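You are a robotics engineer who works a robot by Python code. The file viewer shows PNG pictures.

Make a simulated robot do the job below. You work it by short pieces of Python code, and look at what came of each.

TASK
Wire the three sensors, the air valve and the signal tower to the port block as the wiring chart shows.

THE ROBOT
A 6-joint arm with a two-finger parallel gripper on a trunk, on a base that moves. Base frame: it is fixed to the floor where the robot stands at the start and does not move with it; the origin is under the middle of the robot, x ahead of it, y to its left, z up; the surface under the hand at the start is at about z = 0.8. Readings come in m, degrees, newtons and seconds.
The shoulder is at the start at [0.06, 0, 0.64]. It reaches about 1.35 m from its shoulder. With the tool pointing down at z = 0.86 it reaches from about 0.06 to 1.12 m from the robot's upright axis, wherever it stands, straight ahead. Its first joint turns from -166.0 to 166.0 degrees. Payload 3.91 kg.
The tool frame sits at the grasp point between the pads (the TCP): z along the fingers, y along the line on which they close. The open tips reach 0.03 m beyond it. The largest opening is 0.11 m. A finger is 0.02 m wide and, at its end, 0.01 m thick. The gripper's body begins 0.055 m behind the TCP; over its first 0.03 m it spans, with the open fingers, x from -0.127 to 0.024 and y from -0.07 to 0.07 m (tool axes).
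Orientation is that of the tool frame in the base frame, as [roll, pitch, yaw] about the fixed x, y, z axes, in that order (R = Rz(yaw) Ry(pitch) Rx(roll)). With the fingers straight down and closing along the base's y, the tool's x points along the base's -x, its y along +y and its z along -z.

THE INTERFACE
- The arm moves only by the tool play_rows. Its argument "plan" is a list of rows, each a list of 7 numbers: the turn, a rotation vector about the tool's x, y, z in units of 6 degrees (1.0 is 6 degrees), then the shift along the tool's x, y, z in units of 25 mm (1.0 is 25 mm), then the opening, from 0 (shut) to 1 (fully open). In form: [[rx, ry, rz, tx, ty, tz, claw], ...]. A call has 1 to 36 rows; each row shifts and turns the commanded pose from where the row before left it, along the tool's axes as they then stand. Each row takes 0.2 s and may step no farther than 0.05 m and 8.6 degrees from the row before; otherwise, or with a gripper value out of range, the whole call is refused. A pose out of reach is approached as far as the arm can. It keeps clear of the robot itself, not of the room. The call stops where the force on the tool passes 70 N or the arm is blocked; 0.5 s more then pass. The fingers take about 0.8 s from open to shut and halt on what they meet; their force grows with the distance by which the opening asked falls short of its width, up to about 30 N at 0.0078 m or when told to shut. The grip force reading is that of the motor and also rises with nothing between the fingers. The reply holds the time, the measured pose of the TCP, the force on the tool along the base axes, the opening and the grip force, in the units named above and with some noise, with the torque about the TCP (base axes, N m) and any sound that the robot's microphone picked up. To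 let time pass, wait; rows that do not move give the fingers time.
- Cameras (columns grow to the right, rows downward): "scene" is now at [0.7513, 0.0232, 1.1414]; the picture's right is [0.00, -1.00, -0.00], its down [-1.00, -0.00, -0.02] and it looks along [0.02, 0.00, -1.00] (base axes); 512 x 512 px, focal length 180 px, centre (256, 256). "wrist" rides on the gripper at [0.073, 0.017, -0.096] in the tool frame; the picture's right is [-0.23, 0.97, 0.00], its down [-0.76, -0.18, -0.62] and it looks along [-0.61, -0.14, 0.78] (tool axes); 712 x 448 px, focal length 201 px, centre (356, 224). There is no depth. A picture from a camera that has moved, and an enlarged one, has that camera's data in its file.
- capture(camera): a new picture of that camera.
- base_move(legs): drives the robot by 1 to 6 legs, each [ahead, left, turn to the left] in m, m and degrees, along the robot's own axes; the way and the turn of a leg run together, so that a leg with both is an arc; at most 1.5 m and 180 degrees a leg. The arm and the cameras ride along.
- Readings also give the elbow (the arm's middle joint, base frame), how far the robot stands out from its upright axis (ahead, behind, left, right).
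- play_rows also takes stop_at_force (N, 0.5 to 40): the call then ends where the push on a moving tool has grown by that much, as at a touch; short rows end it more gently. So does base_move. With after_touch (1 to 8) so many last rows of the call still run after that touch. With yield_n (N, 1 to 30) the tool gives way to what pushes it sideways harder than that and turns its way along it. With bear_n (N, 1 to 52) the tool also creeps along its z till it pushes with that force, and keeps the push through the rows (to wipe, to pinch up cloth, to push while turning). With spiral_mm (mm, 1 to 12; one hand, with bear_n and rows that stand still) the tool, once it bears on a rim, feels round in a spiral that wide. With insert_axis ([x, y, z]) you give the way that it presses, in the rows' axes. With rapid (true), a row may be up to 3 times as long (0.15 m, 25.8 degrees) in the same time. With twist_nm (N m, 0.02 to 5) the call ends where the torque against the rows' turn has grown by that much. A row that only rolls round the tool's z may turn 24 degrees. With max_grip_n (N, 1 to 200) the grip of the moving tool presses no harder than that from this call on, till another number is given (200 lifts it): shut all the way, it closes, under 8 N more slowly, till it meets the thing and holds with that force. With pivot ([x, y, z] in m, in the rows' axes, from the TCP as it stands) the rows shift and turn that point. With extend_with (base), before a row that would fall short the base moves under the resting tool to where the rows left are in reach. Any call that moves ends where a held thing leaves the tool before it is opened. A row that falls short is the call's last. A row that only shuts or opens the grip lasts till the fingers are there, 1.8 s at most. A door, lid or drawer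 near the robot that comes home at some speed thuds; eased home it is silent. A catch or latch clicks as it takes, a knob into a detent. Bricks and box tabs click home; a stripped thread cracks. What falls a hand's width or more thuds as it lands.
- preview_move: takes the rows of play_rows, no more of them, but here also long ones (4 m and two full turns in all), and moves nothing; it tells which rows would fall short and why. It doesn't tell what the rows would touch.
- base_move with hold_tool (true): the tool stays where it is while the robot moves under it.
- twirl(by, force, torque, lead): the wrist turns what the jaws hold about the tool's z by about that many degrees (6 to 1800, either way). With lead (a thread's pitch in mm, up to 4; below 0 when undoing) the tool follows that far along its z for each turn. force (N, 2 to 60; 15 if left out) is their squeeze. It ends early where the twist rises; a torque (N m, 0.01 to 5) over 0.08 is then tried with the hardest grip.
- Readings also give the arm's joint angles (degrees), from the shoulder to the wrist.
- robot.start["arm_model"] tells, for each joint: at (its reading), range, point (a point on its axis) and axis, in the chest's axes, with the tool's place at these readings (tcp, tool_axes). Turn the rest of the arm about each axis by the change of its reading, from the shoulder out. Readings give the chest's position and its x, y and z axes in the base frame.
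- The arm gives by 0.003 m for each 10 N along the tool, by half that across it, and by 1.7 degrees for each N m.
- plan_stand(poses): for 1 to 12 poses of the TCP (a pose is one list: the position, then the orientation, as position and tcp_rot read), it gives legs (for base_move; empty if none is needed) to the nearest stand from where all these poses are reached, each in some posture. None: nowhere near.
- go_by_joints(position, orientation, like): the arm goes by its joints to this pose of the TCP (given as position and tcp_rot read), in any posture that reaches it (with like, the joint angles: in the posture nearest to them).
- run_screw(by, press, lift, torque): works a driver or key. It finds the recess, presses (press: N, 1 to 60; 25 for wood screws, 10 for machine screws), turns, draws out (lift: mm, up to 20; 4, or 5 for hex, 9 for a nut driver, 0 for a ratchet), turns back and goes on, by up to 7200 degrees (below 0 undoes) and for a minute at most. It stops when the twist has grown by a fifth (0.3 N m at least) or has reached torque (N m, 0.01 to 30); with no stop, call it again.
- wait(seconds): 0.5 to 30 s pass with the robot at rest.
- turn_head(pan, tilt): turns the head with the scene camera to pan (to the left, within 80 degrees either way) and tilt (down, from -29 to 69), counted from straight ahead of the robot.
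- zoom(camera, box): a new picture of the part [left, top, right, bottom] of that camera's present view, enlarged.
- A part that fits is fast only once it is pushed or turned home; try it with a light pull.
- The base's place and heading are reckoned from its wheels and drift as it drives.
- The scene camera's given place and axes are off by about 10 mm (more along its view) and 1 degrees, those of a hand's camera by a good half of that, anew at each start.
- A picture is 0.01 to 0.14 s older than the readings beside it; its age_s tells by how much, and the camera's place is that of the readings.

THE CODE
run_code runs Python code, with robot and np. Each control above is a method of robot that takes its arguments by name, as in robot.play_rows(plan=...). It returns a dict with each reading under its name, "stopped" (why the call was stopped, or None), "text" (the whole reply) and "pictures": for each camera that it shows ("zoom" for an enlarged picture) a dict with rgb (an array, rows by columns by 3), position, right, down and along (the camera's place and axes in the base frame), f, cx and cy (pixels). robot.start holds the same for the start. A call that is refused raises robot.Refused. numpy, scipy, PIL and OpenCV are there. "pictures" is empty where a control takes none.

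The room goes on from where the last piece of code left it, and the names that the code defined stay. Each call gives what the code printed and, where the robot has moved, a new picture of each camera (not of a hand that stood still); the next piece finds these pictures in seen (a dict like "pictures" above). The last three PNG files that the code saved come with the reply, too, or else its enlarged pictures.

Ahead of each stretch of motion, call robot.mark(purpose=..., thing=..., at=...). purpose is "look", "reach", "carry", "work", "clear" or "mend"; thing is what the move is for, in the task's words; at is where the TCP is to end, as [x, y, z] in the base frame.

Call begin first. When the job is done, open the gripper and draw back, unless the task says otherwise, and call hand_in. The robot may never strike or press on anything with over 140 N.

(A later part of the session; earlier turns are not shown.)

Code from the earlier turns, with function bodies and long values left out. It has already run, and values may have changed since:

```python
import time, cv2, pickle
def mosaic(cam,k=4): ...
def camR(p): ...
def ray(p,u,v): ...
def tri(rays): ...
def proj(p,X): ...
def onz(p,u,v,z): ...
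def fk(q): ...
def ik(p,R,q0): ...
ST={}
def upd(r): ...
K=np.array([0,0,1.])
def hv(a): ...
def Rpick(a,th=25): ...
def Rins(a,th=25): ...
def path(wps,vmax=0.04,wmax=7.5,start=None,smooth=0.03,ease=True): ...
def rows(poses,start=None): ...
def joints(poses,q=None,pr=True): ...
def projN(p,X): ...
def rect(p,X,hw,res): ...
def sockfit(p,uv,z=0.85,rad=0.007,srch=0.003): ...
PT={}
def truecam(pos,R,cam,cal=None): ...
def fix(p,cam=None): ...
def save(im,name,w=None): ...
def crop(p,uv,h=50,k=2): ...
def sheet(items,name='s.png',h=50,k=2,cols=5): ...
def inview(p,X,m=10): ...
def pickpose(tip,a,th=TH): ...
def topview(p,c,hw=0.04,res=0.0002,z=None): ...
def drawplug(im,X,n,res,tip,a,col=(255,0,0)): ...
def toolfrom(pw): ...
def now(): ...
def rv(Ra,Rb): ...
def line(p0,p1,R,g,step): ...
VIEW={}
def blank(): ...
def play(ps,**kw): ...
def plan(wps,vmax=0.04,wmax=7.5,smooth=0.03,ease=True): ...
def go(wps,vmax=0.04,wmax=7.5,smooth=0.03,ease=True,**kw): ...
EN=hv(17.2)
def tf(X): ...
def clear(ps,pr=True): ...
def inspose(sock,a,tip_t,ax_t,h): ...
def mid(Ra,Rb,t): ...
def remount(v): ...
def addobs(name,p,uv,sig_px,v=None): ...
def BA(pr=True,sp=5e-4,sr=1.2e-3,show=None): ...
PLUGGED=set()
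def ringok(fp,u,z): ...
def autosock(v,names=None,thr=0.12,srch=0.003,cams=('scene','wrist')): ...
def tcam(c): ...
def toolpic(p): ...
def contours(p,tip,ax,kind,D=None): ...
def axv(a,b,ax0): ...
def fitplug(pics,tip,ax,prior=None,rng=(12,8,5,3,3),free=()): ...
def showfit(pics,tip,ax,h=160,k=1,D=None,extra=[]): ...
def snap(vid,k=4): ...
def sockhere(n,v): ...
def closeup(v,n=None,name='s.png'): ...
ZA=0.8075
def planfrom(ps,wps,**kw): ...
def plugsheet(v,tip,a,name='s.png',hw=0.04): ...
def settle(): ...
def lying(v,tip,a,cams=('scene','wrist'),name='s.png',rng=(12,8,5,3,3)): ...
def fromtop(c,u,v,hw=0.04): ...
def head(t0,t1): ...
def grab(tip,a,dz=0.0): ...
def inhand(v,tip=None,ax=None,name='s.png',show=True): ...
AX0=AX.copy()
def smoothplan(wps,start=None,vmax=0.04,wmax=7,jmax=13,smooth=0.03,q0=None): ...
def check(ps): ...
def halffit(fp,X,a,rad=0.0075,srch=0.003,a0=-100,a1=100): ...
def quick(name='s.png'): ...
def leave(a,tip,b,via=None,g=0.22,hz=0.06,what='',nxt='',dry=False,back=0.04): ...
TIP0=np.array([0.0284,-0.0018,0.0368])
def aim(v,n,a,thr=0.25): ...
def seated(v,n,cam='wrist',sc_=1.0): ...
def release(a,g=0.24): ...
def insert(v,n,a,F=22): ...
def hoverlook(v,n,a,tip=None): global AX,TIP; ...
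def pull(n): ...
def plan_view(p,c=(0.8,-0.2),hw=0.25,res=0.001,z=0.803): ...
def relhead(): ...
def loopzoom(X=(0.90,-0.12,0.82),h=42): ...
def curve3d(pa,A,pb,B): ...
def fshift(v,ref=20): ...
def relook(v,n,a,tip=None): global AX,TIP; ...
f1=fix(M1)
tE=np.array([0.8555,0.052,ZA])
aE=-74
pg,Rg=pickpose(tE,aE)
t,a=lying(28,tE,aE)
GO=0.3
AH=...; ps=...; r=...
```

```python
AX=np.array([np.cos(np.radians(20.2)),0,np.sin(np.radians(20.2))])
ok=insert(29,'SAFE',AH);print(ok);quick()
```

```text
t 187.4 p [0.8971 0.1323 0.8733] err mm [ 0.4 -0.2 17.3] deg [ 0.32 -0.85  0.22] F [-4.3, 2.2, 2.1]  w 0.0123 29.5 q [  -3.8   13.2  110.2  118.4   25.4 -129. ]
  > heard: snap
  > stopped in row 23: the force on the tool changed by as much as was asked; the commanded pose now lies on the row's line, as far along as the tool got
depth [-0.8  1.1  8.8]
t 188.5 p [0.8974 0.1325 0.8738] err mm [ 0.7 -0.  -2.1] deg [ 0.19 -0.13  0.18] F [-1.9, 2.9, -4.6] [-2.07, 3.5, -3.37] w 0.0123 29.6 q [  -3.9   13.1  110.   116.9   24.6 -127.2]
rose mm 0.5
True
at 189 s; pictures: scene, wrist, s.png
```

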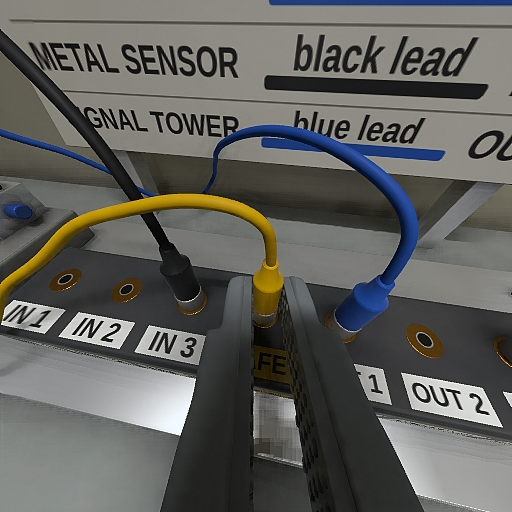

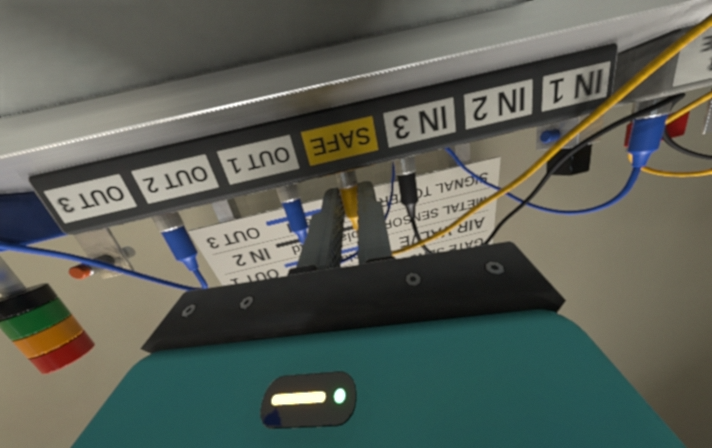

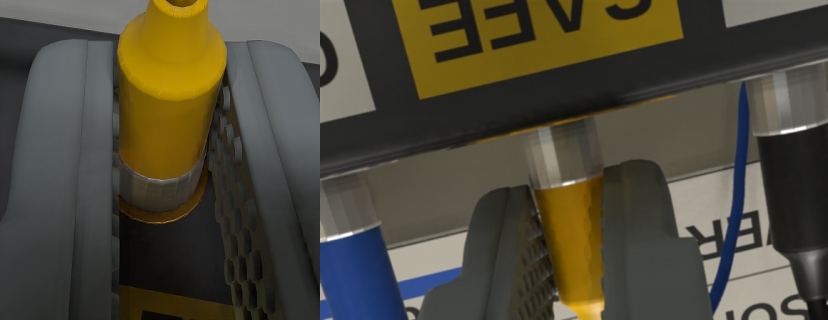

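```python
PLUGGED.add('SAFE');settle();snap(30);autosock(30);BA(pr=False,sp=1.2e-3)
A=np.array([(270,240),(262,218),(240,206),(200,201),(160,203),(120,214),(80,228),(52,252),(30,275),(10,290)])*4
B=np.array([(395,257),(420,244),(450,227),(480,208),(510,188),(540,164),(570,136),(600,111),(640,80),(680,46),(710,20)])*4
g=tf(PT['IN2'])
print('yellow')
for X,e in curve3d(fix(VIEW[30]['scene']),A,fix(VIEW[30]['wrist']),B): print(np.round((tf(X)-g)*1e3),round(e*1e3,1))
```

```text
settled by [0. 0. 0.] err to cmd [ 0.7 -0.  -2.1]
s30 IN1 [ 7.2 -4.5] 0.008; s30 IN2 [ 6.8 -4.6] 0.017; s30 OUT2 [ 1.9 -7.7] 0.008; 
yellow
[ 74. -13.  68.] 10.6
[72. -7. 70.] 9.7
[69. -4. 71.] 6.9
[64. -3. 72.] 1.8
[54. -4. 70.] 0.1
[40. -5. 65.] 0.0
[23. -7. 59.] 0.1
[ 11. -12.  51.] 0.0
[  1. -18.  43.] 0.0
[-13. -22.  35.] 0.0
at 189 s; pictures: 1221_zoom.png, 1222_zoom.png, 1223_zoom.png
```

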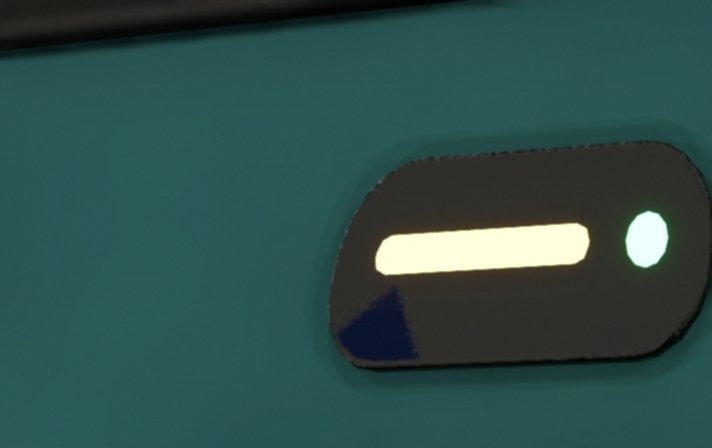

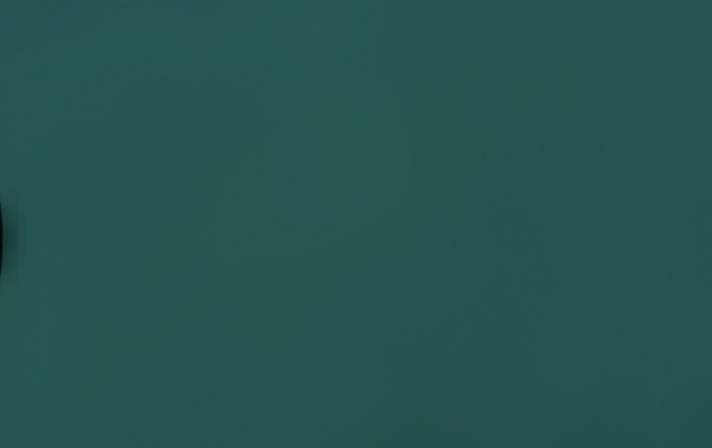

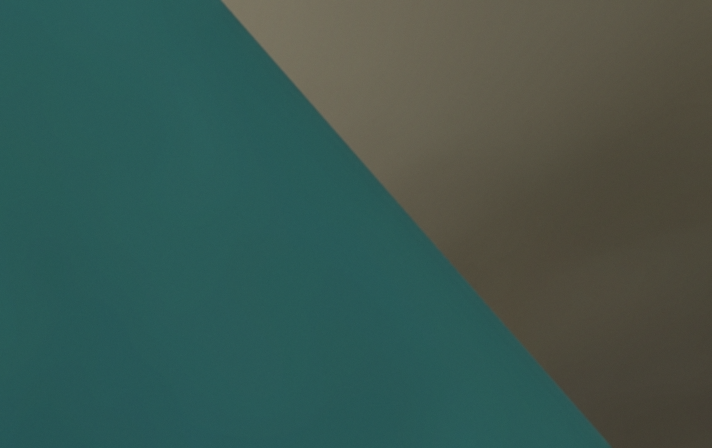

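```python
tB1=np.r_[PT['B1'][:2],ZA];aB=head(onz(f1,1365,1831,ZA),onz(f1,1230,1887,ZA));print(tB1,aB)
leave(AH,tB1,aB,g=0.21,hz=0.06,back=0.05,what='yellow lead in SAFE',nxt='second black lead, first plug')
snap(31);t,a=lying(31,tB1,aB)
```

```text
[ 0.661  -0.1024  0.8075] -74.97798906191046
n 25 end [ -0.  -0. 111. -21.  66. -97.] min [  -4.   -0.  103.  -21.   24. -127.] max [  3.  14. 114. 117.  66. -84.] maxstep [ 1.  3.  3. 13.  4.  8.]
clear {'head': (98, 23), 'body': (68, 0), 'wcam': (20, 0), 'fing': (9, 0), 'tip': (-11, 0)}
every row is in reach
t 194.6 p [ 0.6497 -0.0667  0.8923] err mm [ 0.1 -0.9 -1.3] deg [-0.02 -0.3   0.18] F [-0.3, 1.1, 0.5]  w 0.0322 0.0 q [ -0.1  -0.8 111.1 -21.3  65.4 -96.7]
settled by [0. 0. 0.] err to cmd [ 0.1 -0.9 -1.3]
tip [ 0.6607 -0.1005  0.804 ] heading -76.5 pitch -7.3 res 1.52
at 195 s; pictures: scene, wrist, s.png
```

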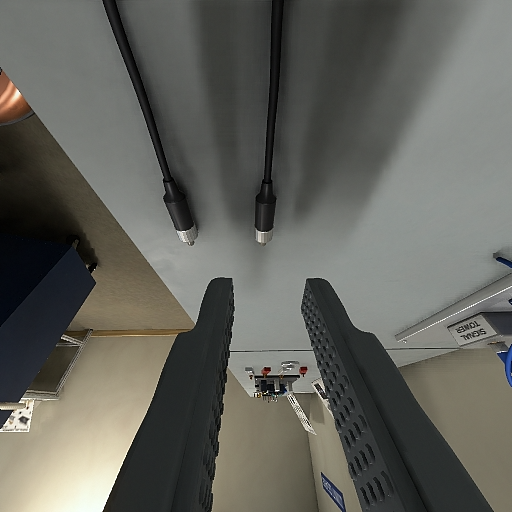

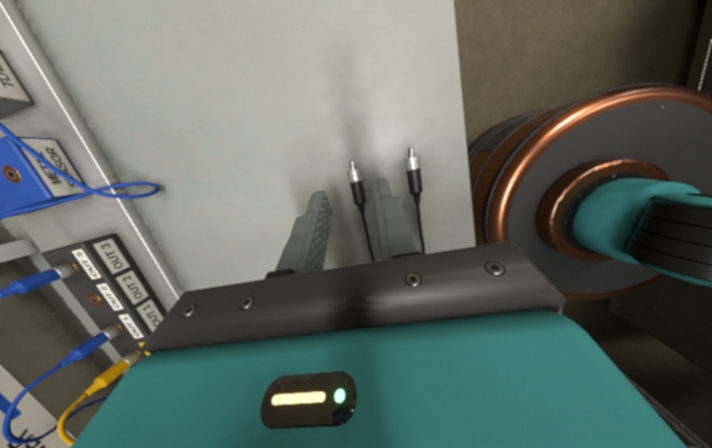

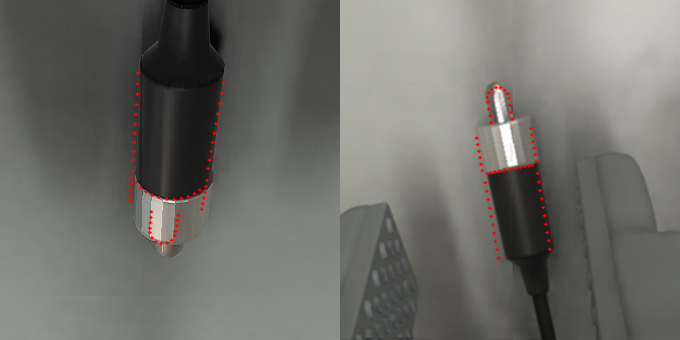

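```python
t=np.array([0.6608,-0.1025,ZA]);SG=0.0315
robot.mark(purpose='reach',thing='second black lead, first plug',at=list(pickpose(t,-75.5)[0]))
r=grab(t,-75.5,dz=-0.0003)
def inhand(v,tip=None,ax=None,name='s.png',show=True):
    pics=[(toolpic(VIEW[v]['scene']),'hs'),(toolpic(VIEW[v]['wrist']),'hw')];best=None
    t0=TIP0 if tip is None else tip;nrm=np.array([-AX0[2],0,AX0[0]])
    for da in(-0.002,0,0.0015):
        for dn in(-0.001,0.0007,0.0024):
            t,a,e,D=fitplug(pics,t0+da*AX0+dn*nrm,AX0,prior=lambda t,a:[(t[1]+0.0015)/5e-4,a[1]/0.01],rng=(10,6,4,3))
            sc_=e+0.15*abs(np.degrees(np.arctan2(a[2],a[0]))-19.5)
            if best is None or sc_<best[0]: best=(sc_,t,a,e)
    _,t,a,e=best;print('in hand: tip',t,'pitch',round(np.degrees(np.arctan2(a[2],a[0])),1),'ay',round(a[1],3),'res',round(e,2));return t,a
if 0.0105<r['gripper_width']<0.0145:
    TIP,AX=TIP0.copy(),AX0.copy();AH=32;R0=ST['cR']
    ph,Rh=inspose(PT['IN2'],AH,TIP,AX,0.021)
    wps=[(ST['cp']+[0.003,0.008,0.05],R0,0),(np.array([0.735,0.10,0.925]),mid(R0,Rh,0.75),0),(ph-0.06*hv(AH)+0.003*K,Rh,0),(ph,Rh,0)]
    ps=smoothplan(wps,smooth=0.02,vmax=0.03);ps+=[ps[-1]];Q=check(ps)
    robot.mark(purpose='carry',thing='second black lead, first plug, to IN 2',at=list(ph-0.030*K))
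    r=play(ps);hoverlook(32,'IN2',AH)
```

```text
t 196.9 p [ 0.65   -0.0651  0.8317] err mm [0.4 0.2 0. ] deg [-0.1  -0.03  0.1 ] F [-2.0, -0.5, 4.1] [-1.05, -0.34, 3.72] w 0.0127 30.6 q [ -0.3   1.4 115.4 -22.6  59.9 -93.4]
n 23 end [ -10.   12.  109.  113.   23. -123.] min [ -10.   -1.  109.  -22.   23. -124.] max [  1.  12. 116. 113.  64. -86.] maxstep [ 2.  2.  2. 13.  4.  8.]
clear {'head': (46, 0), 'body': (84, 0), 'wcam': (48, 21), 'fing': (10, 0), 'tip': (15, 0)}
every row is in reach
t 201.8 p [0.8746 0.2145 0.9043] err mm [0.5 1.5 0.7] deg [ 0.05 -0.33 -0.08] F [-0.9, -0.1, -0.2]  w 0.0126 29.9 q [  -9.8   11.3  109.2  114.5   22.9 -124.1]
settled by [0. 0. 0.] err to cmd [0.5 1.5 0.7]
in hand: tip [ 0.0268 -0.0011  0.0371] pitch 19.2 ay 0.009 res 0.56
s32 IN2 [ 0.1 -6. ] 0.048; w32 IN1 [1.  6.5] 0.076; 
socket - tip mm [ -0.5  -2.1 -22.4] tilt [-0.4  0.2] DV [-0.5 -0.4 -0.8]
at 202 s; pictures: scene, wrist, s.png
```

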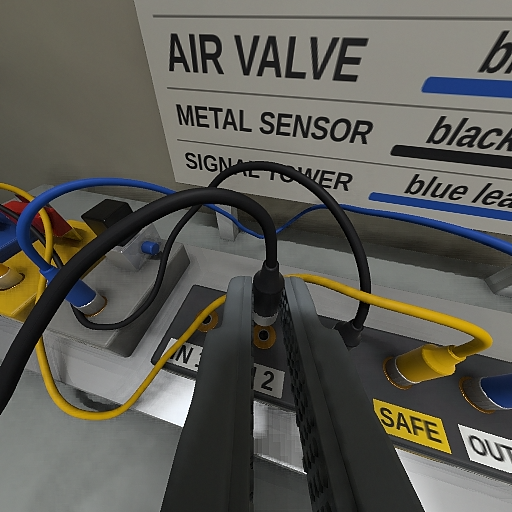

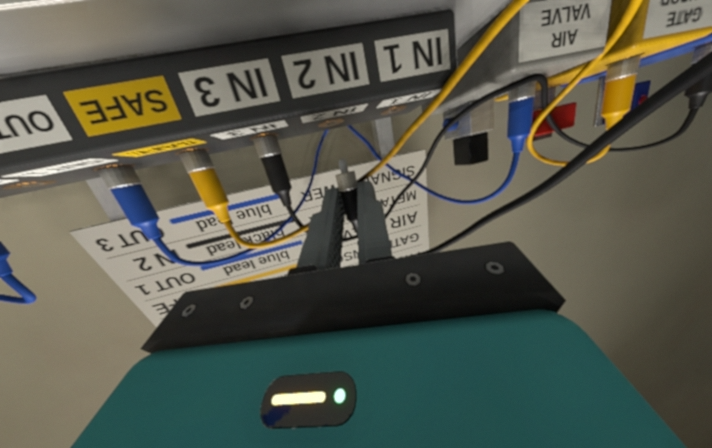

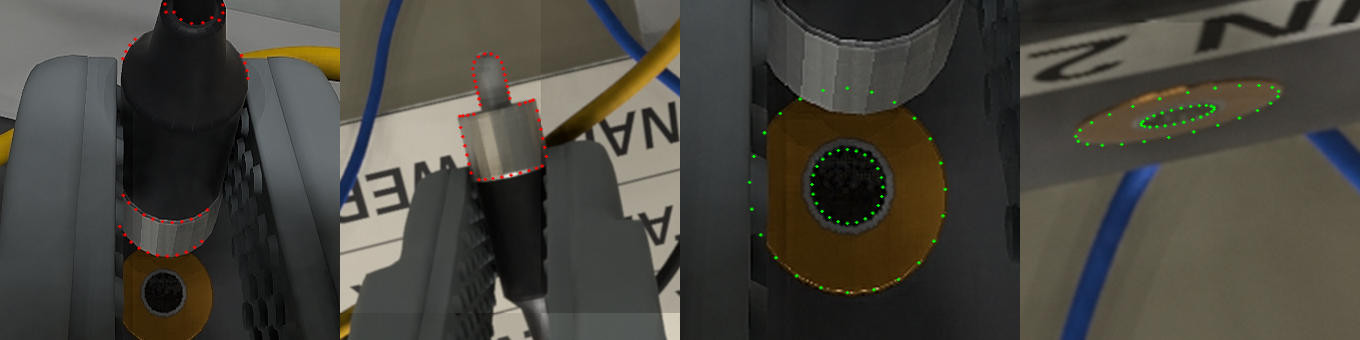

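```python
AX=AX0.copy()
ok=insert(32,'IN2',AH);print(ok);quick()
```

```text
t 206.6 p [0.873  0.2121 0.8708] err mm [-0.8  1.2 14.5] deg [ 0.2  -0.7   0.03] F [-0.6, 1.8, 4.0]  w 0.0123 30.1 q [  -9.6   12.7  111.2  120.8   24.9 -131.1]
  > heard: snap
  > stopped in row 22: the force on the tool changed by as much as was asked; the commanded pose now lies on the row's line, as far along as the tool got
depth [ 1.1  0.2 11. ]
t 207.7 p [0.8735 0.2124 0.8713] err mm [-0.3  1.5 -2.4] deg [-0.22 -0.02 -0.06] F [-0.3, 0.3, -7.8] [-0.31, 0.1, -6.11] w 0.0123 30.0 q [  -9.6   12.5  110.9  118.3   24.  -128.7]
rose mm 0.5
True
at 208 s; pictures: scene, wrist, s.png
```

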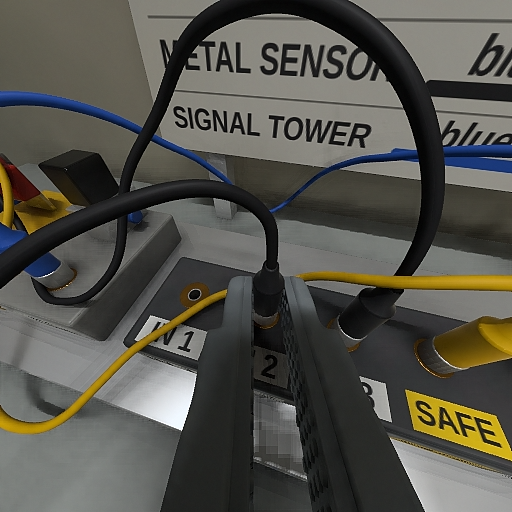

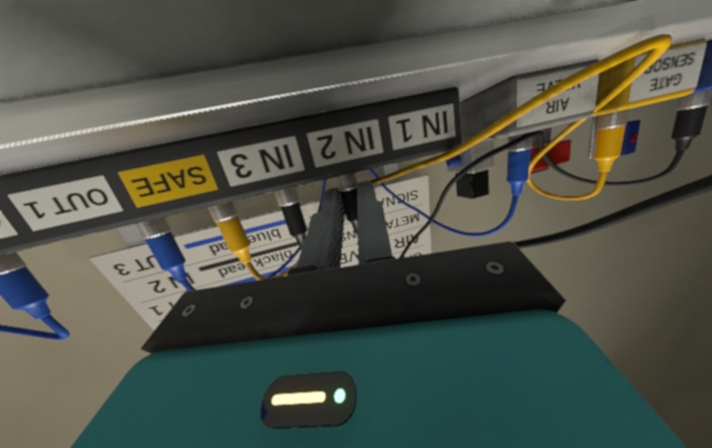

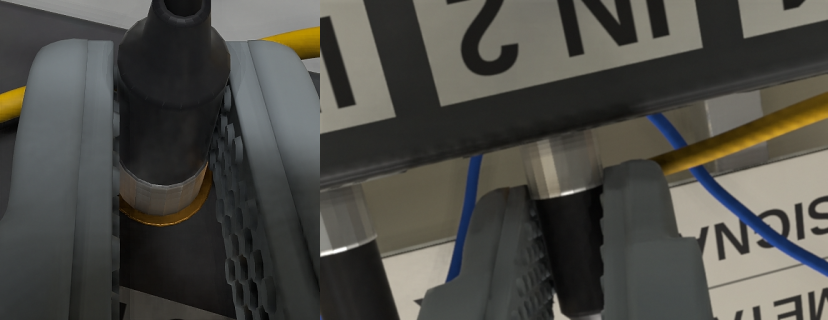

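```python
PLUGGED.add('IN2')
tB2=np.r_[PT['B2'][:2],ZA];pg,Rg=pickpose(tB2,-85)
ps=release(AH,0.21);c=ps[-1][0];R0=ST['cR']
ps=ps+smoothplan([(c-0.05*hv(AH)+0.02*K,R0,0.21),(np.array([0.69,0.06,0.965]),mid(R0,Rg,0.8),GO)],start=ps[-1],smooth=0.02);ps+=[ps[-1]];check(ps)
robot.mark(purpose='reach',thing='second black lead, second plug (after letting go at IN 2)',at=list(pg))
r=play(ps);settle();snap(33)
save(np.hstack([plan_view(VIEW[33][c],c=(0.65,-0.02),hw=0.15,res=0.0006,z=ZA) for c in('scene','wrist')]),'s.png')
```

```text
n 22 end [ -7.   1. 100.  -5.  71. -75.] min [ -10.    1.  100.   -5.   24. -129.] max [ -4.  13. 115. 119.  71. -71.] maxstep [ 1.  2.  2. 12.  5.  9.]
clear {'head': (111, 0), 'body': (54, 0), 'wcam': (17, 0), 'fing': (7, 0), 'tip': (-13, 0)}
every row is in reach
t 212.7 p [0.6888 0.0635 0.9653] err mm [-1.2  3.5  0.3] deg [-0.05 -0.16  0.18] F [1.1, -0.1, -0.9]  w 0.0324 0.0 q [ -7.2   1.  100.4  -5.2  71.1 -75.2]
settled by [0. 0. 0.] err to cmd [-1.2  3.5  0.3]
at 213 s; pictures: scene, wrist, s.png
```

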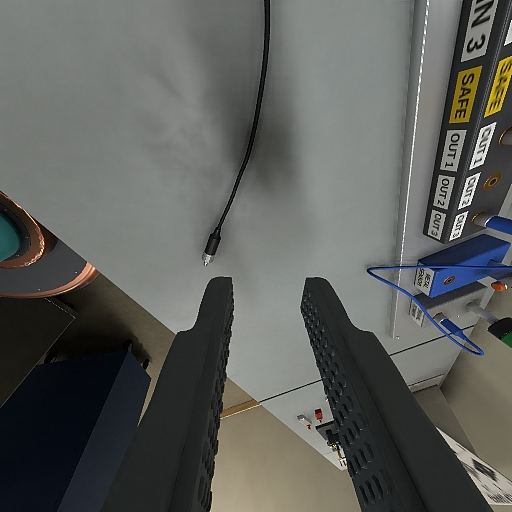

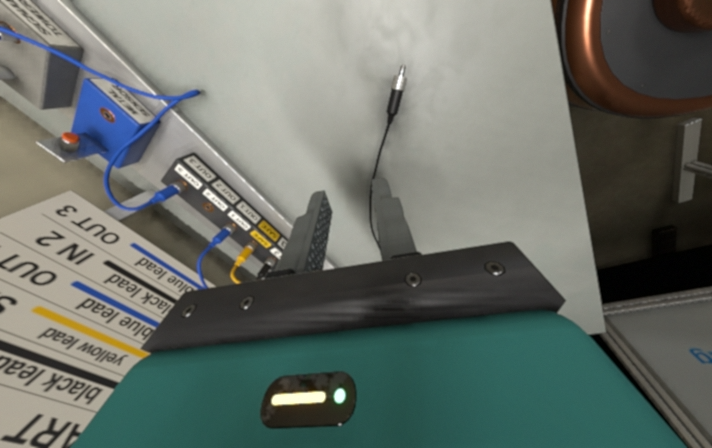

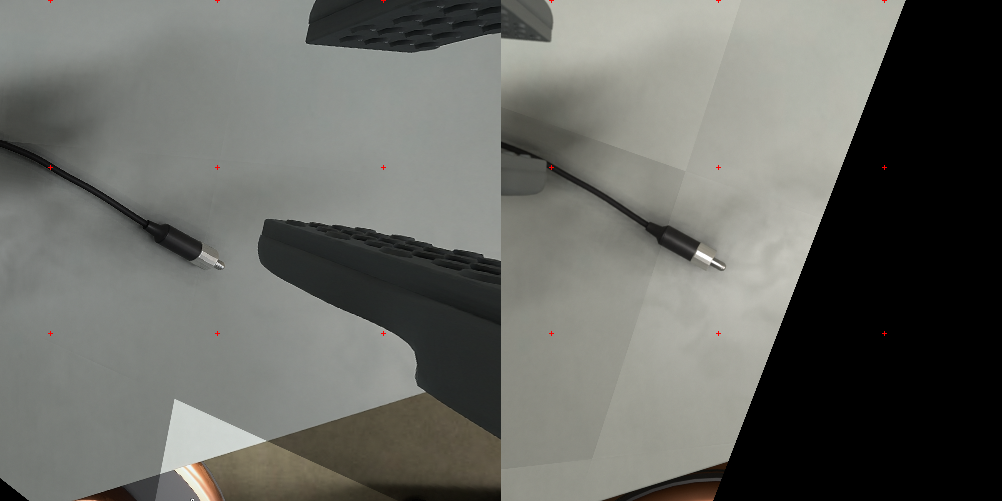

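```python
autosock(33);BA(pr=False,sp=1.2e-3)
t,a=lying(33,np.array([0.6392,-0.0044,ZA]),-119.4,name='s2.png',rng=(6,4,3,3))
save(np.hstack([VIEW[33]['scene']['rgb'][800:1500,1400:2048],VIEW[33]['wrist']['rgb'][200:900,100:900]]),'s.png')
```

```text
s33 OUT2 [14.2 -8.8] 0.013; s33 METAL [ 6.  -2.1] 0.044; w33 OUT2 [2.4 7. ] 0.015; w33 METAL [1.4 6.8] 0.018; 
tip [ 0.6391 -0.0039  0.8061] heading -119.4 pitch -0.4 res 0.52
at 213 s; pictures: s2.png, s.png
```

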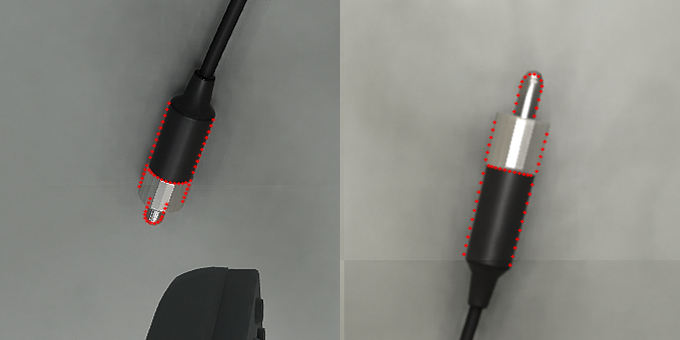

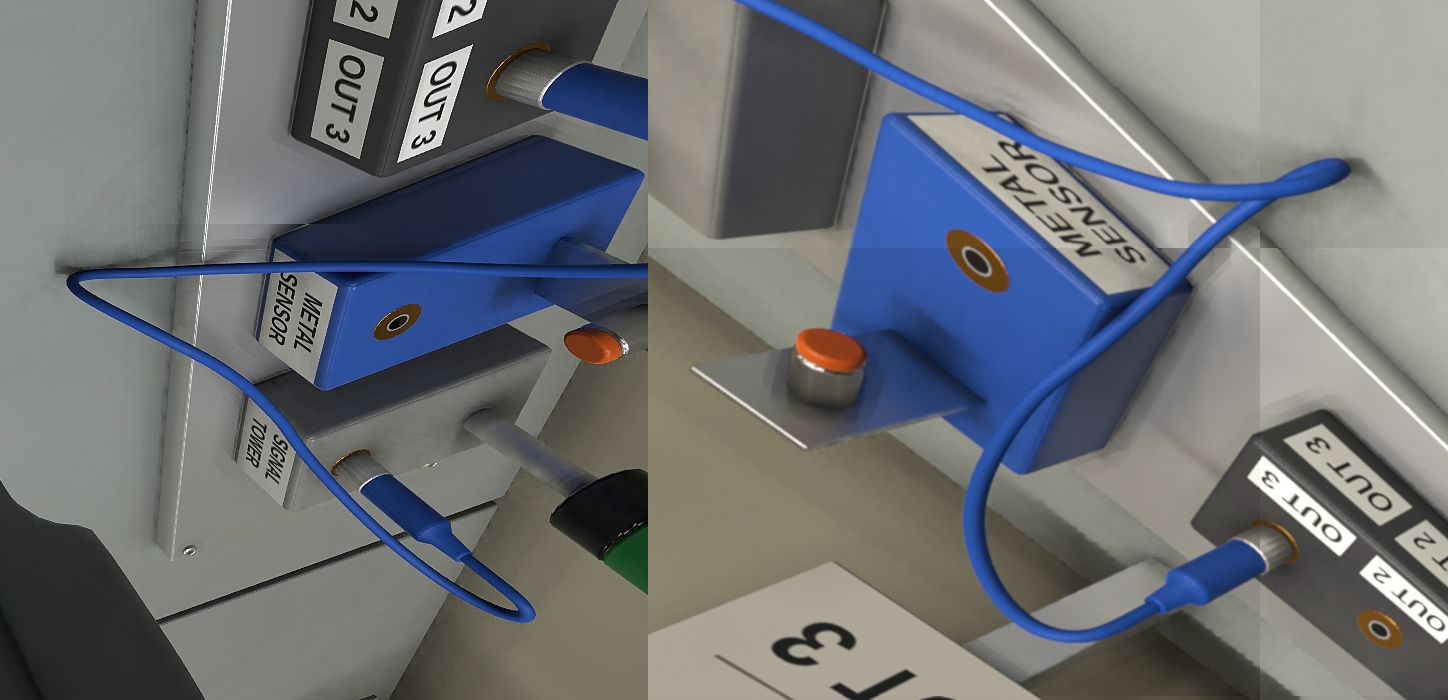

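```python
g=tf(PT['METAL']);fs,fw_=fix(VIEW[33]['scene']),fix(VIEW[33]['wrist'])
A=np.array([(645,272),(560,271),(480,269),(400,267),(320,267),(240,269),(160,272),(90,277)])+[1400,800]
B=np.array([(1150,608),(1090,636),(1030,622),(985,570),(974,510),(990,455),(1030,398),(1080,356),(1130,315),(1185,265),(1235,218),(1275,190),(1320,167)])+[100-648,200]
for X,e in curve3d(fs,A,fw_,B): print('L',np.round((tf(X)-g)*1e3),round(e*1e3,1))
A=np.array([(110,308),(170,340),(230,375),(280,425),(320,475),(360,512),(420,562)])+[1400,800]
B=np.array([(1335,178),(1280,188),(1220,193),(1160,185),(1100,167),(1040,145),(970,115),(900,80),(820,40),(745,2)])+[100-648,200]
for X,e in curve3d(fs,A,fw_,B): print('R',np.round((tf(X)-g)*1e3),round(e*1e3,1))
```

```text
L [-47.  21.  38.] 0.0
L [-40.  16.  25.] 0.0
L [-35.   7.  13.] 0.1
L [-34.  -6.   1.] 0.1
L [-33. -22. -10.] 0.1
L [-31. -39. -23.] 0.0
L [-31. -60. -35.] 0.1
L [-37. -84. -40.] 0.0
R [-47. -94. -16.] 0.1
R [-41. -85.   0.] 0.0
R [-21. -69.   8.] 0.0
R [  9. -53.  14.] 0.0
R [ 36. -44.  22.] 1.0
R [ 22. -56.  39.] 6.4
R [  3. -72.  59.] 12.8
at 213 s; pictures: none, as the robot has not moved
```

```python
SG=0.0315;GO=0.3
pg,Rg=pickpose(np.r_[t[:2],ZA],a);pg[2]=0.8318
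robot.mark(purpose='reach',thing='second black lead, second plug',at=list(pg))
ps=smoothplan([(pg+0.045*K,Rg,GO)],vmax=0.03)[:-1];ps+=line(ps[-1][0],pg+0.03*K,Rg,GO,0.02)+[(pg+0.016*K,Rg,GO),(pg+0.007*K,Rg,GO),(pg+0.002*K,Rg,GO),(pg,Rg,GO),(pg,Rg,GO),(pg,Rg,0),(pg,Rg,0)]
ps=smoothplan([(pg+0.04*K,Rg,GO),(pg+0.001*K,Rg,GO)],vmax=0.022,smooth=0.015)+[(pg,Rg,GO),(pg,Rg,GO),(pg,Rg,0),(pg,Rg,0)]
check(ps);r=play(ps)
if 0.0105<r['gripper_width']<0.0145 and abs(r['position'][2]-0.832)<0.0025:
    TIP,AX=TIP0.copy(),AX0.copy();AH=17;R0=ST['cR']
    ph,Rh=inspose(PT['METAL'],AH,TIP,AX,0.025)
    wps=[(ST['cp']+[0.004,0.0,0.05],R0,0),(np.array([0.79,-0.08,0.945]),Rins(20,45),0),(ph-0.045*hv(AH)+0.03*K,Rh,0),(ph,Rh,0)]
    ps=smoothplan(wps,smooth=0.02,vmax=0.035);ps+=[ps[-1]];Q=check(ps)
    robot.mark(purpose='carry',thing='second black lead, second plug, to the metal sensor',at=list(ph-0.034*K))
    r=play(ps);hoverlook(34,'METAL',AH)
```

```text
n 13 end [ -8.   8. 108. -16.  77. -47.] min [ -8.   2. 101. -16.  72. -73.] max [ -7.   8. 108.  -6.  80. -47.] maxstep [0. 1. 1. 2. 2. 5.]
clear {'head': (37, 9), 'body': (75, 9), 'wcam': (128, 9), 'fing': (0, 9), 'tip': (6, 9)}
every row is in reach
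t 215.9 p [0.6566 0.0316 0.8321] err mm [-0.2  0.9  0.3] deg [-0.09 -0.16  0.09] F [0.3, 1.2, -0.9] [-0.14, 0.25, 0.06] w 0.0122 30.5 q [ -8.3   7.2 108.4 -16.2  77.1 -46.9]
n 21 end [  11.   17.  102.  102.   27. -114.] min [  -8.    3.  102.  -16.   27. -114.] max [ 13.  17. 107. 102.  81. -46.] maxstep [ 2.  3.  2. 13.  5. 12.]
clear {'head': (48, 0), 'body': (86, 0), 'wcam': (53, 19), 'fing': (12, 0), 'tip': (17, 0)}
every row is in reach
t 220.9 p [ 0.949  -0.0784  0.9085] err mm [-1.9  0.8  0.6] deg [-0.1  -0.24  0.03] F [-0.6, 0.5, 0.5]  w 0.0122 30.1 q [  10.9   16.   102.   102.6   26.9 -114.3]
settled by [0. 0. 0.] err to cmd [-1.9  0.8  0.6]
in hand: tip [ 0.0278 -0.0006  0.0369] pitch 19.8 ay 0.007 res 0.82
s34 OUT2 [ 7.4 -2.3] 0.008; s34 METAL [3.6 0.4] 0.059; w34 METAL [-6.  -4.1] 0.095; 
socket - tip mm [  2.4  -2.6 -27.1] tilt [0.2 0.3] DV [-0.4  0.5  0.6]
at 221 s; pictures: scene, wrist, s.png
```

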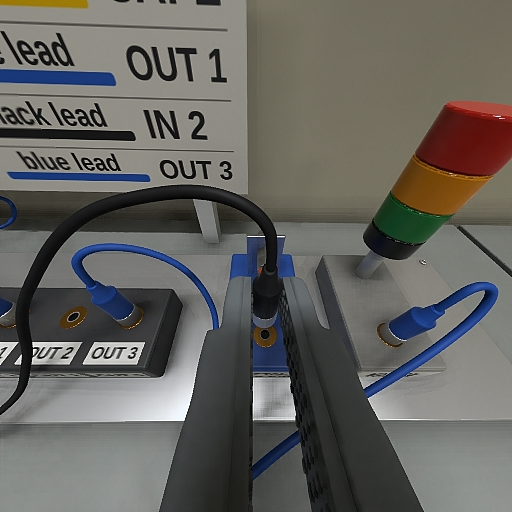

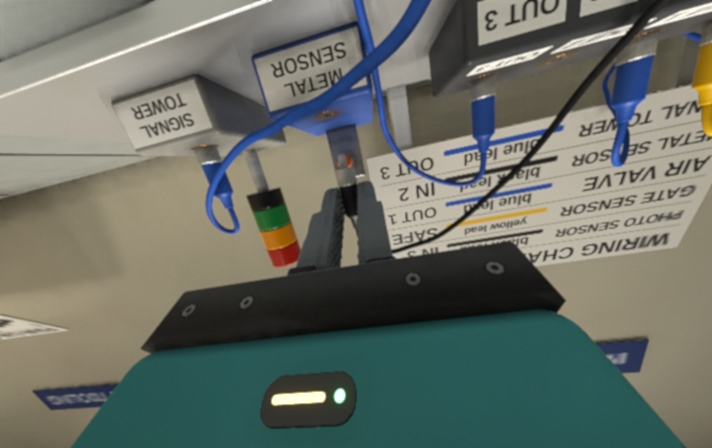

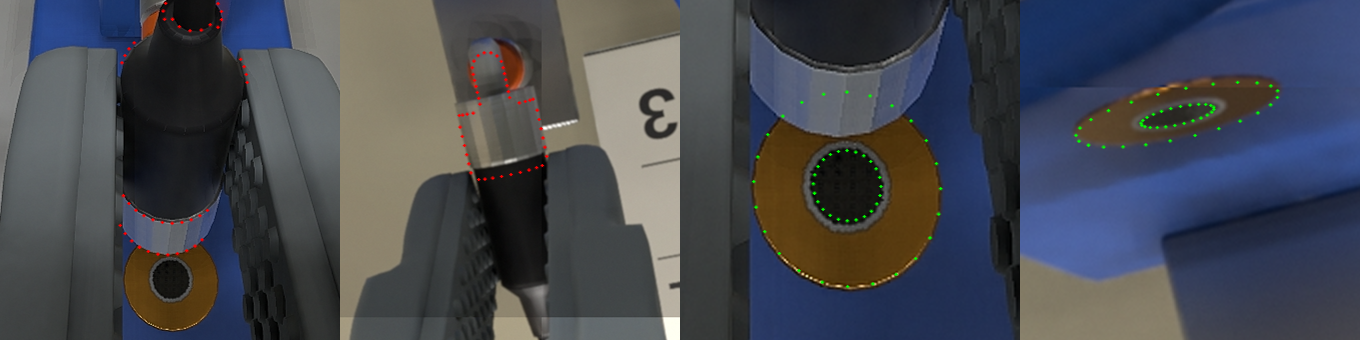

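```python
pics=[(toolpic(VIEW[34]['scene']),'hs'),(toolpic(VIEW[34]['wrist']),'hw')]
TIP,AX,e,D=fitplug(pics,TIP+0.0022*AX0+np.array([-0.0003,-0.0004,0.0007]),AX0,prior=lambda t,a:[(t[1]+0.0012)/5e-4,a[1]/0.01],rng=(6,4,3,3))
print(TIP,np.degrees(np.arctan2(AX[2],AX[0])),e)
im=aim(34,'METAL',AH);save(np.hstack([showfit(pics,TIP,AX,h=170,k=1),im]),'s.png')
```

```text
[ 0.0296 -0.0006  0.0381] 18.709680954659913 0.9354676141968239
socket - tip mm [  1.9  -2.7 -25. ] tilt [-0.9  0.2] DV [-0.4  0.5  0.6]
at 221 s; pictures: s.png
```

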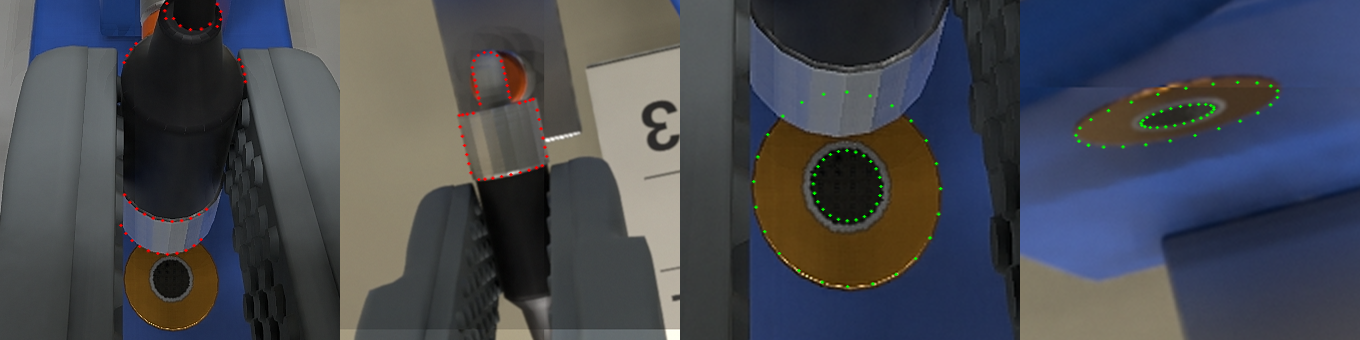

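```python
TIP[1]=-0.0009;AX=AX0.copy()
ok=insert(34,'METAL',AH);print(ok);quick()
```

```text
t 226.1 p [ 0.9507 -0.0814  0.8732] err mm [-2.1  0.3 15.2] deg [ 0.23 -0.98  0.31] F [-2.5, 1.3, 4.3]  w 0.0122 30.4 q [  11.2   17.7  103.8  109.7   28.7 -122.1]
  > heard: snap
  > stopped in row 23: the force on the tool changed by as much as was asked; the commanded pose now lies on the row's line, as far along as the tool got
depth [-0.2  0.1 10. ]
t 227.2 p [ 0.9512 -0.0811  0.8737] err mm [-1.6  0.6 -2.5] deg [ 0.1  -0.08 -0.01] F [-2.8, 0.2, -6.1] [-2.46, -0.06, -2.88] w 0.0122 30.2 q [  11.    17.5  103.5  107.8   27.6 -119.9]
rose mm 0.5
True
at 227 s; pictures: scene, wrist, s.png
```

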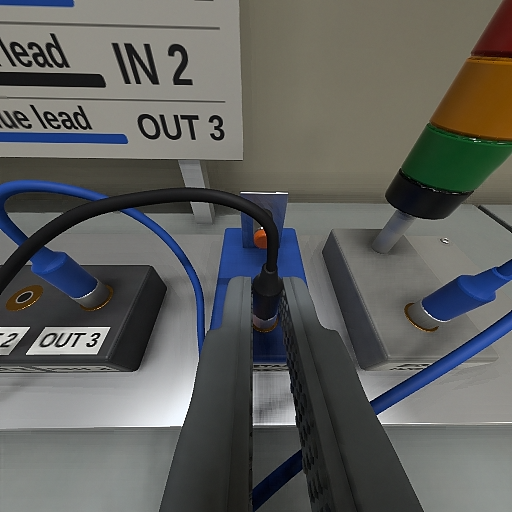

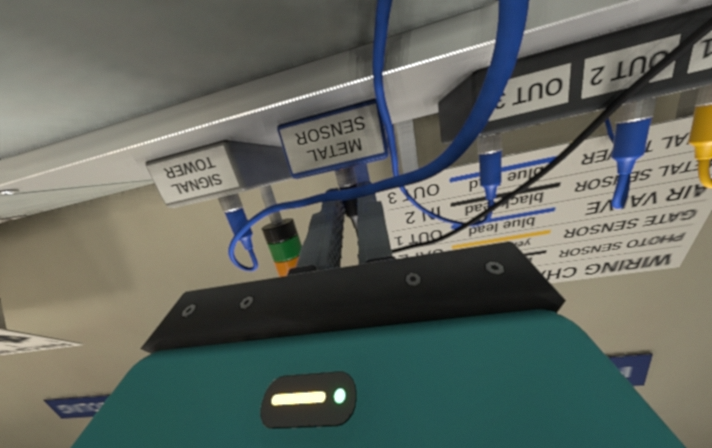

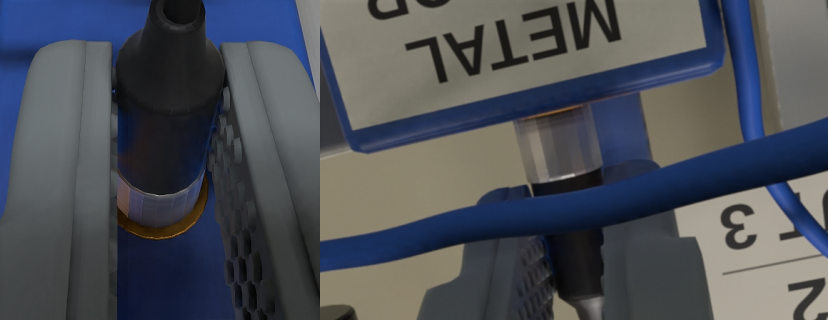

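```python
PLUGGED.add('METAL')
ps=release(AH,0.22);c=ps[-1][0];R0=ST['cR'];pe=np.array([0.665,0.075,1.0])
ps=ps+smoothplan([(c-0.05*hv(AH)+0.025*K,R0,0.22),(np.array([0.80,-0.08,0.97]),Rins(20,28),0.6),(pe,Rins(22,42),1.0)],start=ps[-1],smooth=0.025);ps+=[ps[-1]];check(ps)
robot.mark(purpose='clear',thing='black lead in the metal sensor',at=list(pe))
r=play(ps);settle();snap(35);autosock(35);BA(pr=False,sp=1.2e-3)
save(VIEW[35]['scene']['rgb'][0:900],'s.png',w=1900)
```

```text
n 17 end [ -2. -12. 117.  28.  32. -38.] min [  -2.  -12.  103.   28.   28. -120.] max [ 14.  18. 117. 108.  32. -38.] maxstep [ 3.  4.  2. 10.  1. 10.]
clear {'head': (113, 0), 'body': (68, 0), 'wcam': (19, 0), 'fing': (9, 0), 'tip': (-11, 0)}
every row is in reach
t 231.8 p [0.6623 0.0757 0.9978] err mm [-2.7  0.7 -2.2] deg [-0.24 -0.64 -0.02] F [-0.2, -0.2, -0.6]  w 0.1078 0.0 q [ -2.3 -12.4 117.1  28.2  31.5 -38.2]
settled by [0. 0. 0.] err to cmd [-2.7  0.7 -2.2]
s35 OUT2 [-0.6 -0.4] 0.012; w35 IN1 [-0.5 -0. ] 0.052; w35 OUT2 [-0.2  0.6] 0.051;
at 232 s; pictures: scene, wrist, s.png
```

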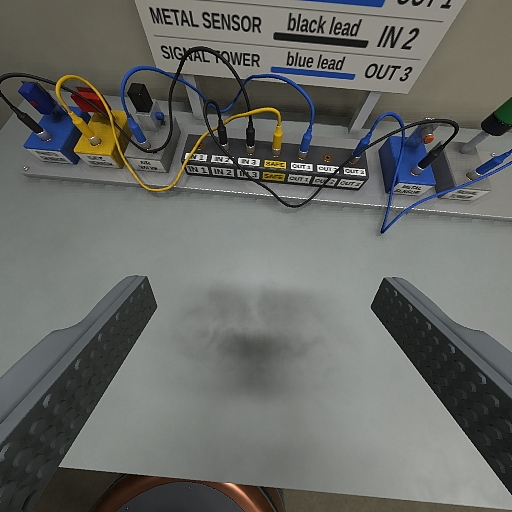

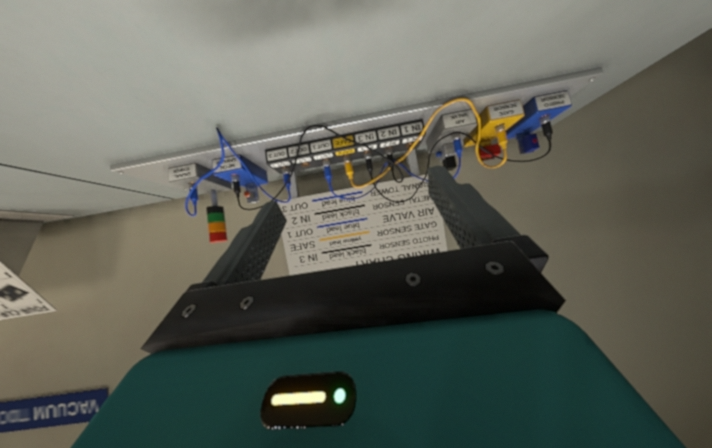

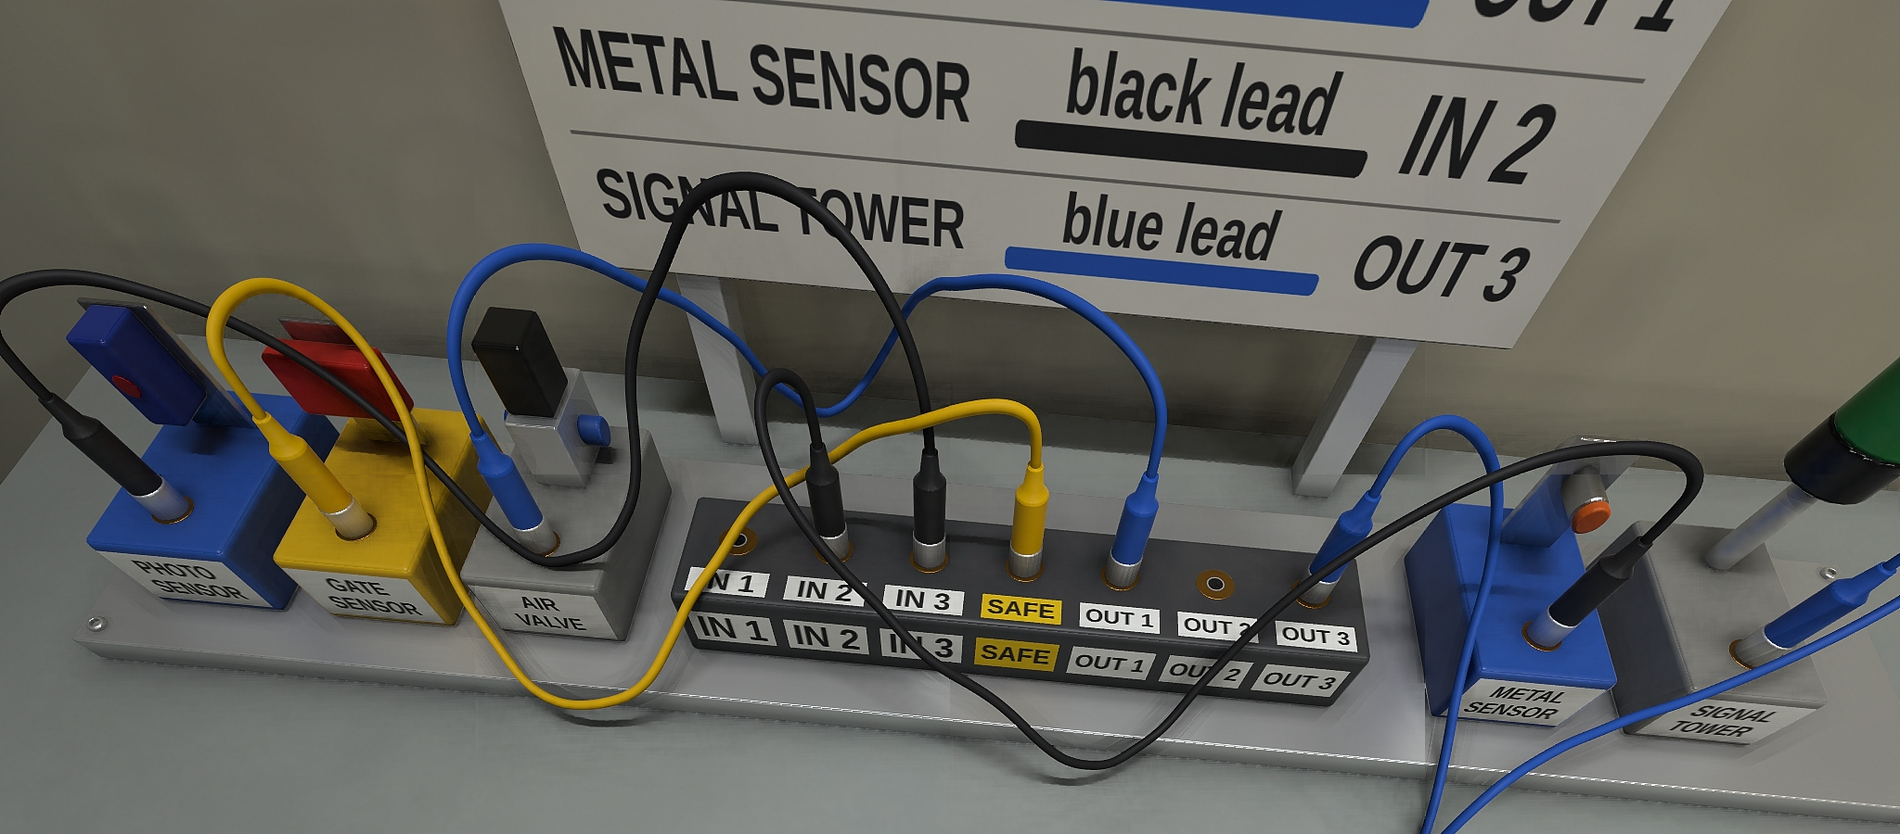

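```python
order=['PHOTO','IN3','GATE','SAFE','AIR','OUT1','METAL','IN2','TOWER','OUT3']
a=np.hstack([cv2.resize(seated(35,n,'wrist'),(150,195),interpolation=cv2.INTER_AREA) for n in order]);b=np.hstack([cv2.resize(seated(35,n,'scene'),(150,195),interpolation=cv2.INTER_AREA) for n in order])
save(np.vstack([a,b]),'s.png')
z=robot.zoom(camera='wrist',box=[270,160,470,286])['pictures']['zoom']['rgb'];save(z[::-1,::-1].copy(),'s2.png')
```

```text
at 232 s; pictures: s.png, s2.png
```

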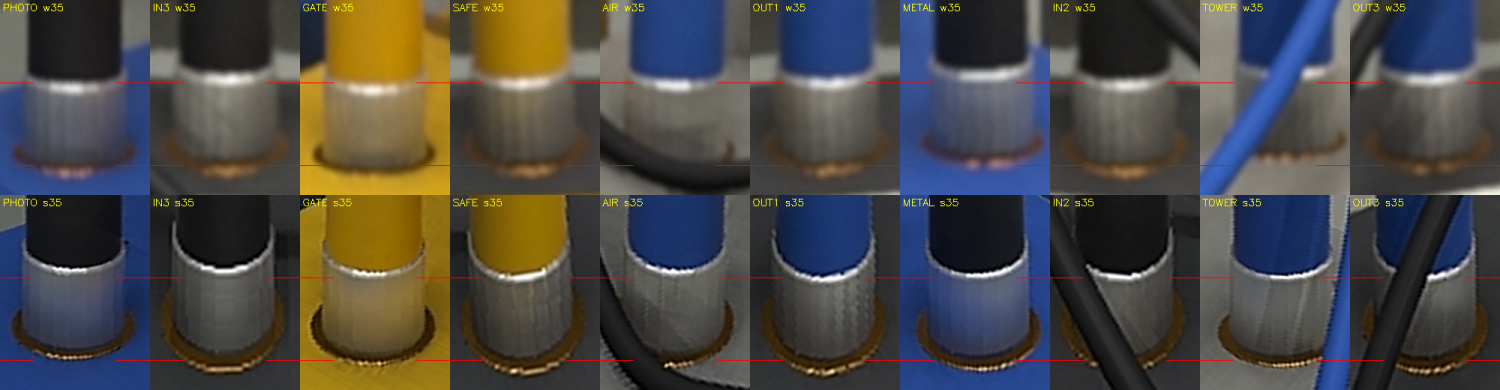

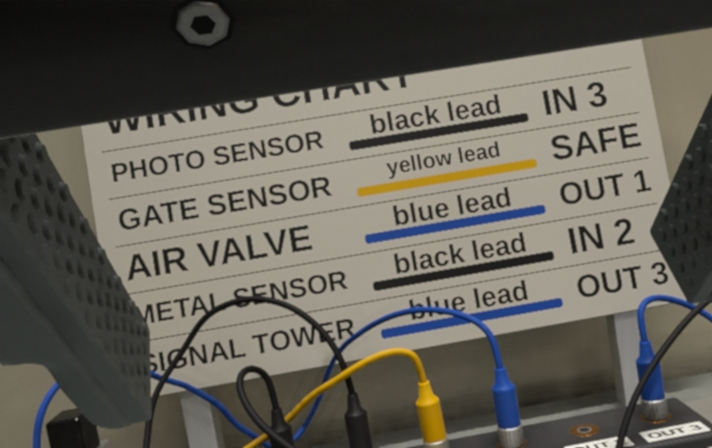

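```python
row1=[seated(29,'IN3'),seated(29,'OUT1'),seated(29,'OUT3'),seated(32,'IN3'),seated(32,'SAFE'),seated(32,'OUT1')]
row2=[seated(27,'IN3'),seated(27,'OUT1'),seated(27,'IN3','scene'),seated(27,'OUT1','scene'),seated(22,'IN3'),seated(22,'OUT1')]
save(np.vstack([np.hstack(row1),np.hstack(row2)]),'s.png')
zs=[]
fp=fix(VIEW[35]['scene'])
for n in('IN3','OUT1'):
    u=proj(fp,PT[n]+0.008*K)/4;zs.append(robot.zoom(camera='scene',box=[u[0]-42,u[1]-42,u[0]+43,u[1]+43])['pictures']['zoom']['rgb'][176:336,96:416])
save(cv2.resize(np.hstack(zs),None,fx=2,fy=2,interpolation=cv2.INTER_CUBIC),'s2.png')
```

```text
at 232 s; pictures: s.png, s2.png
```

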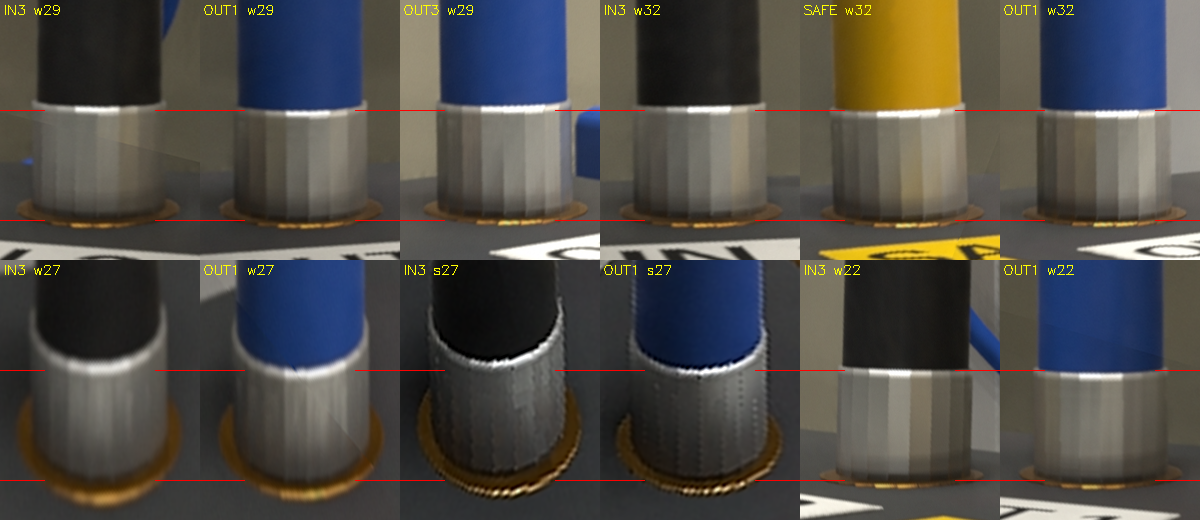

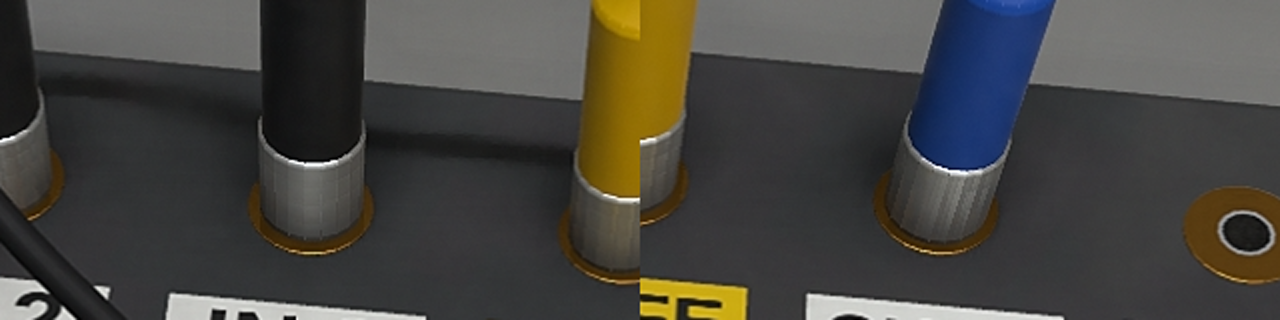

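Request:
hand_in()

```text
Handed in.
```

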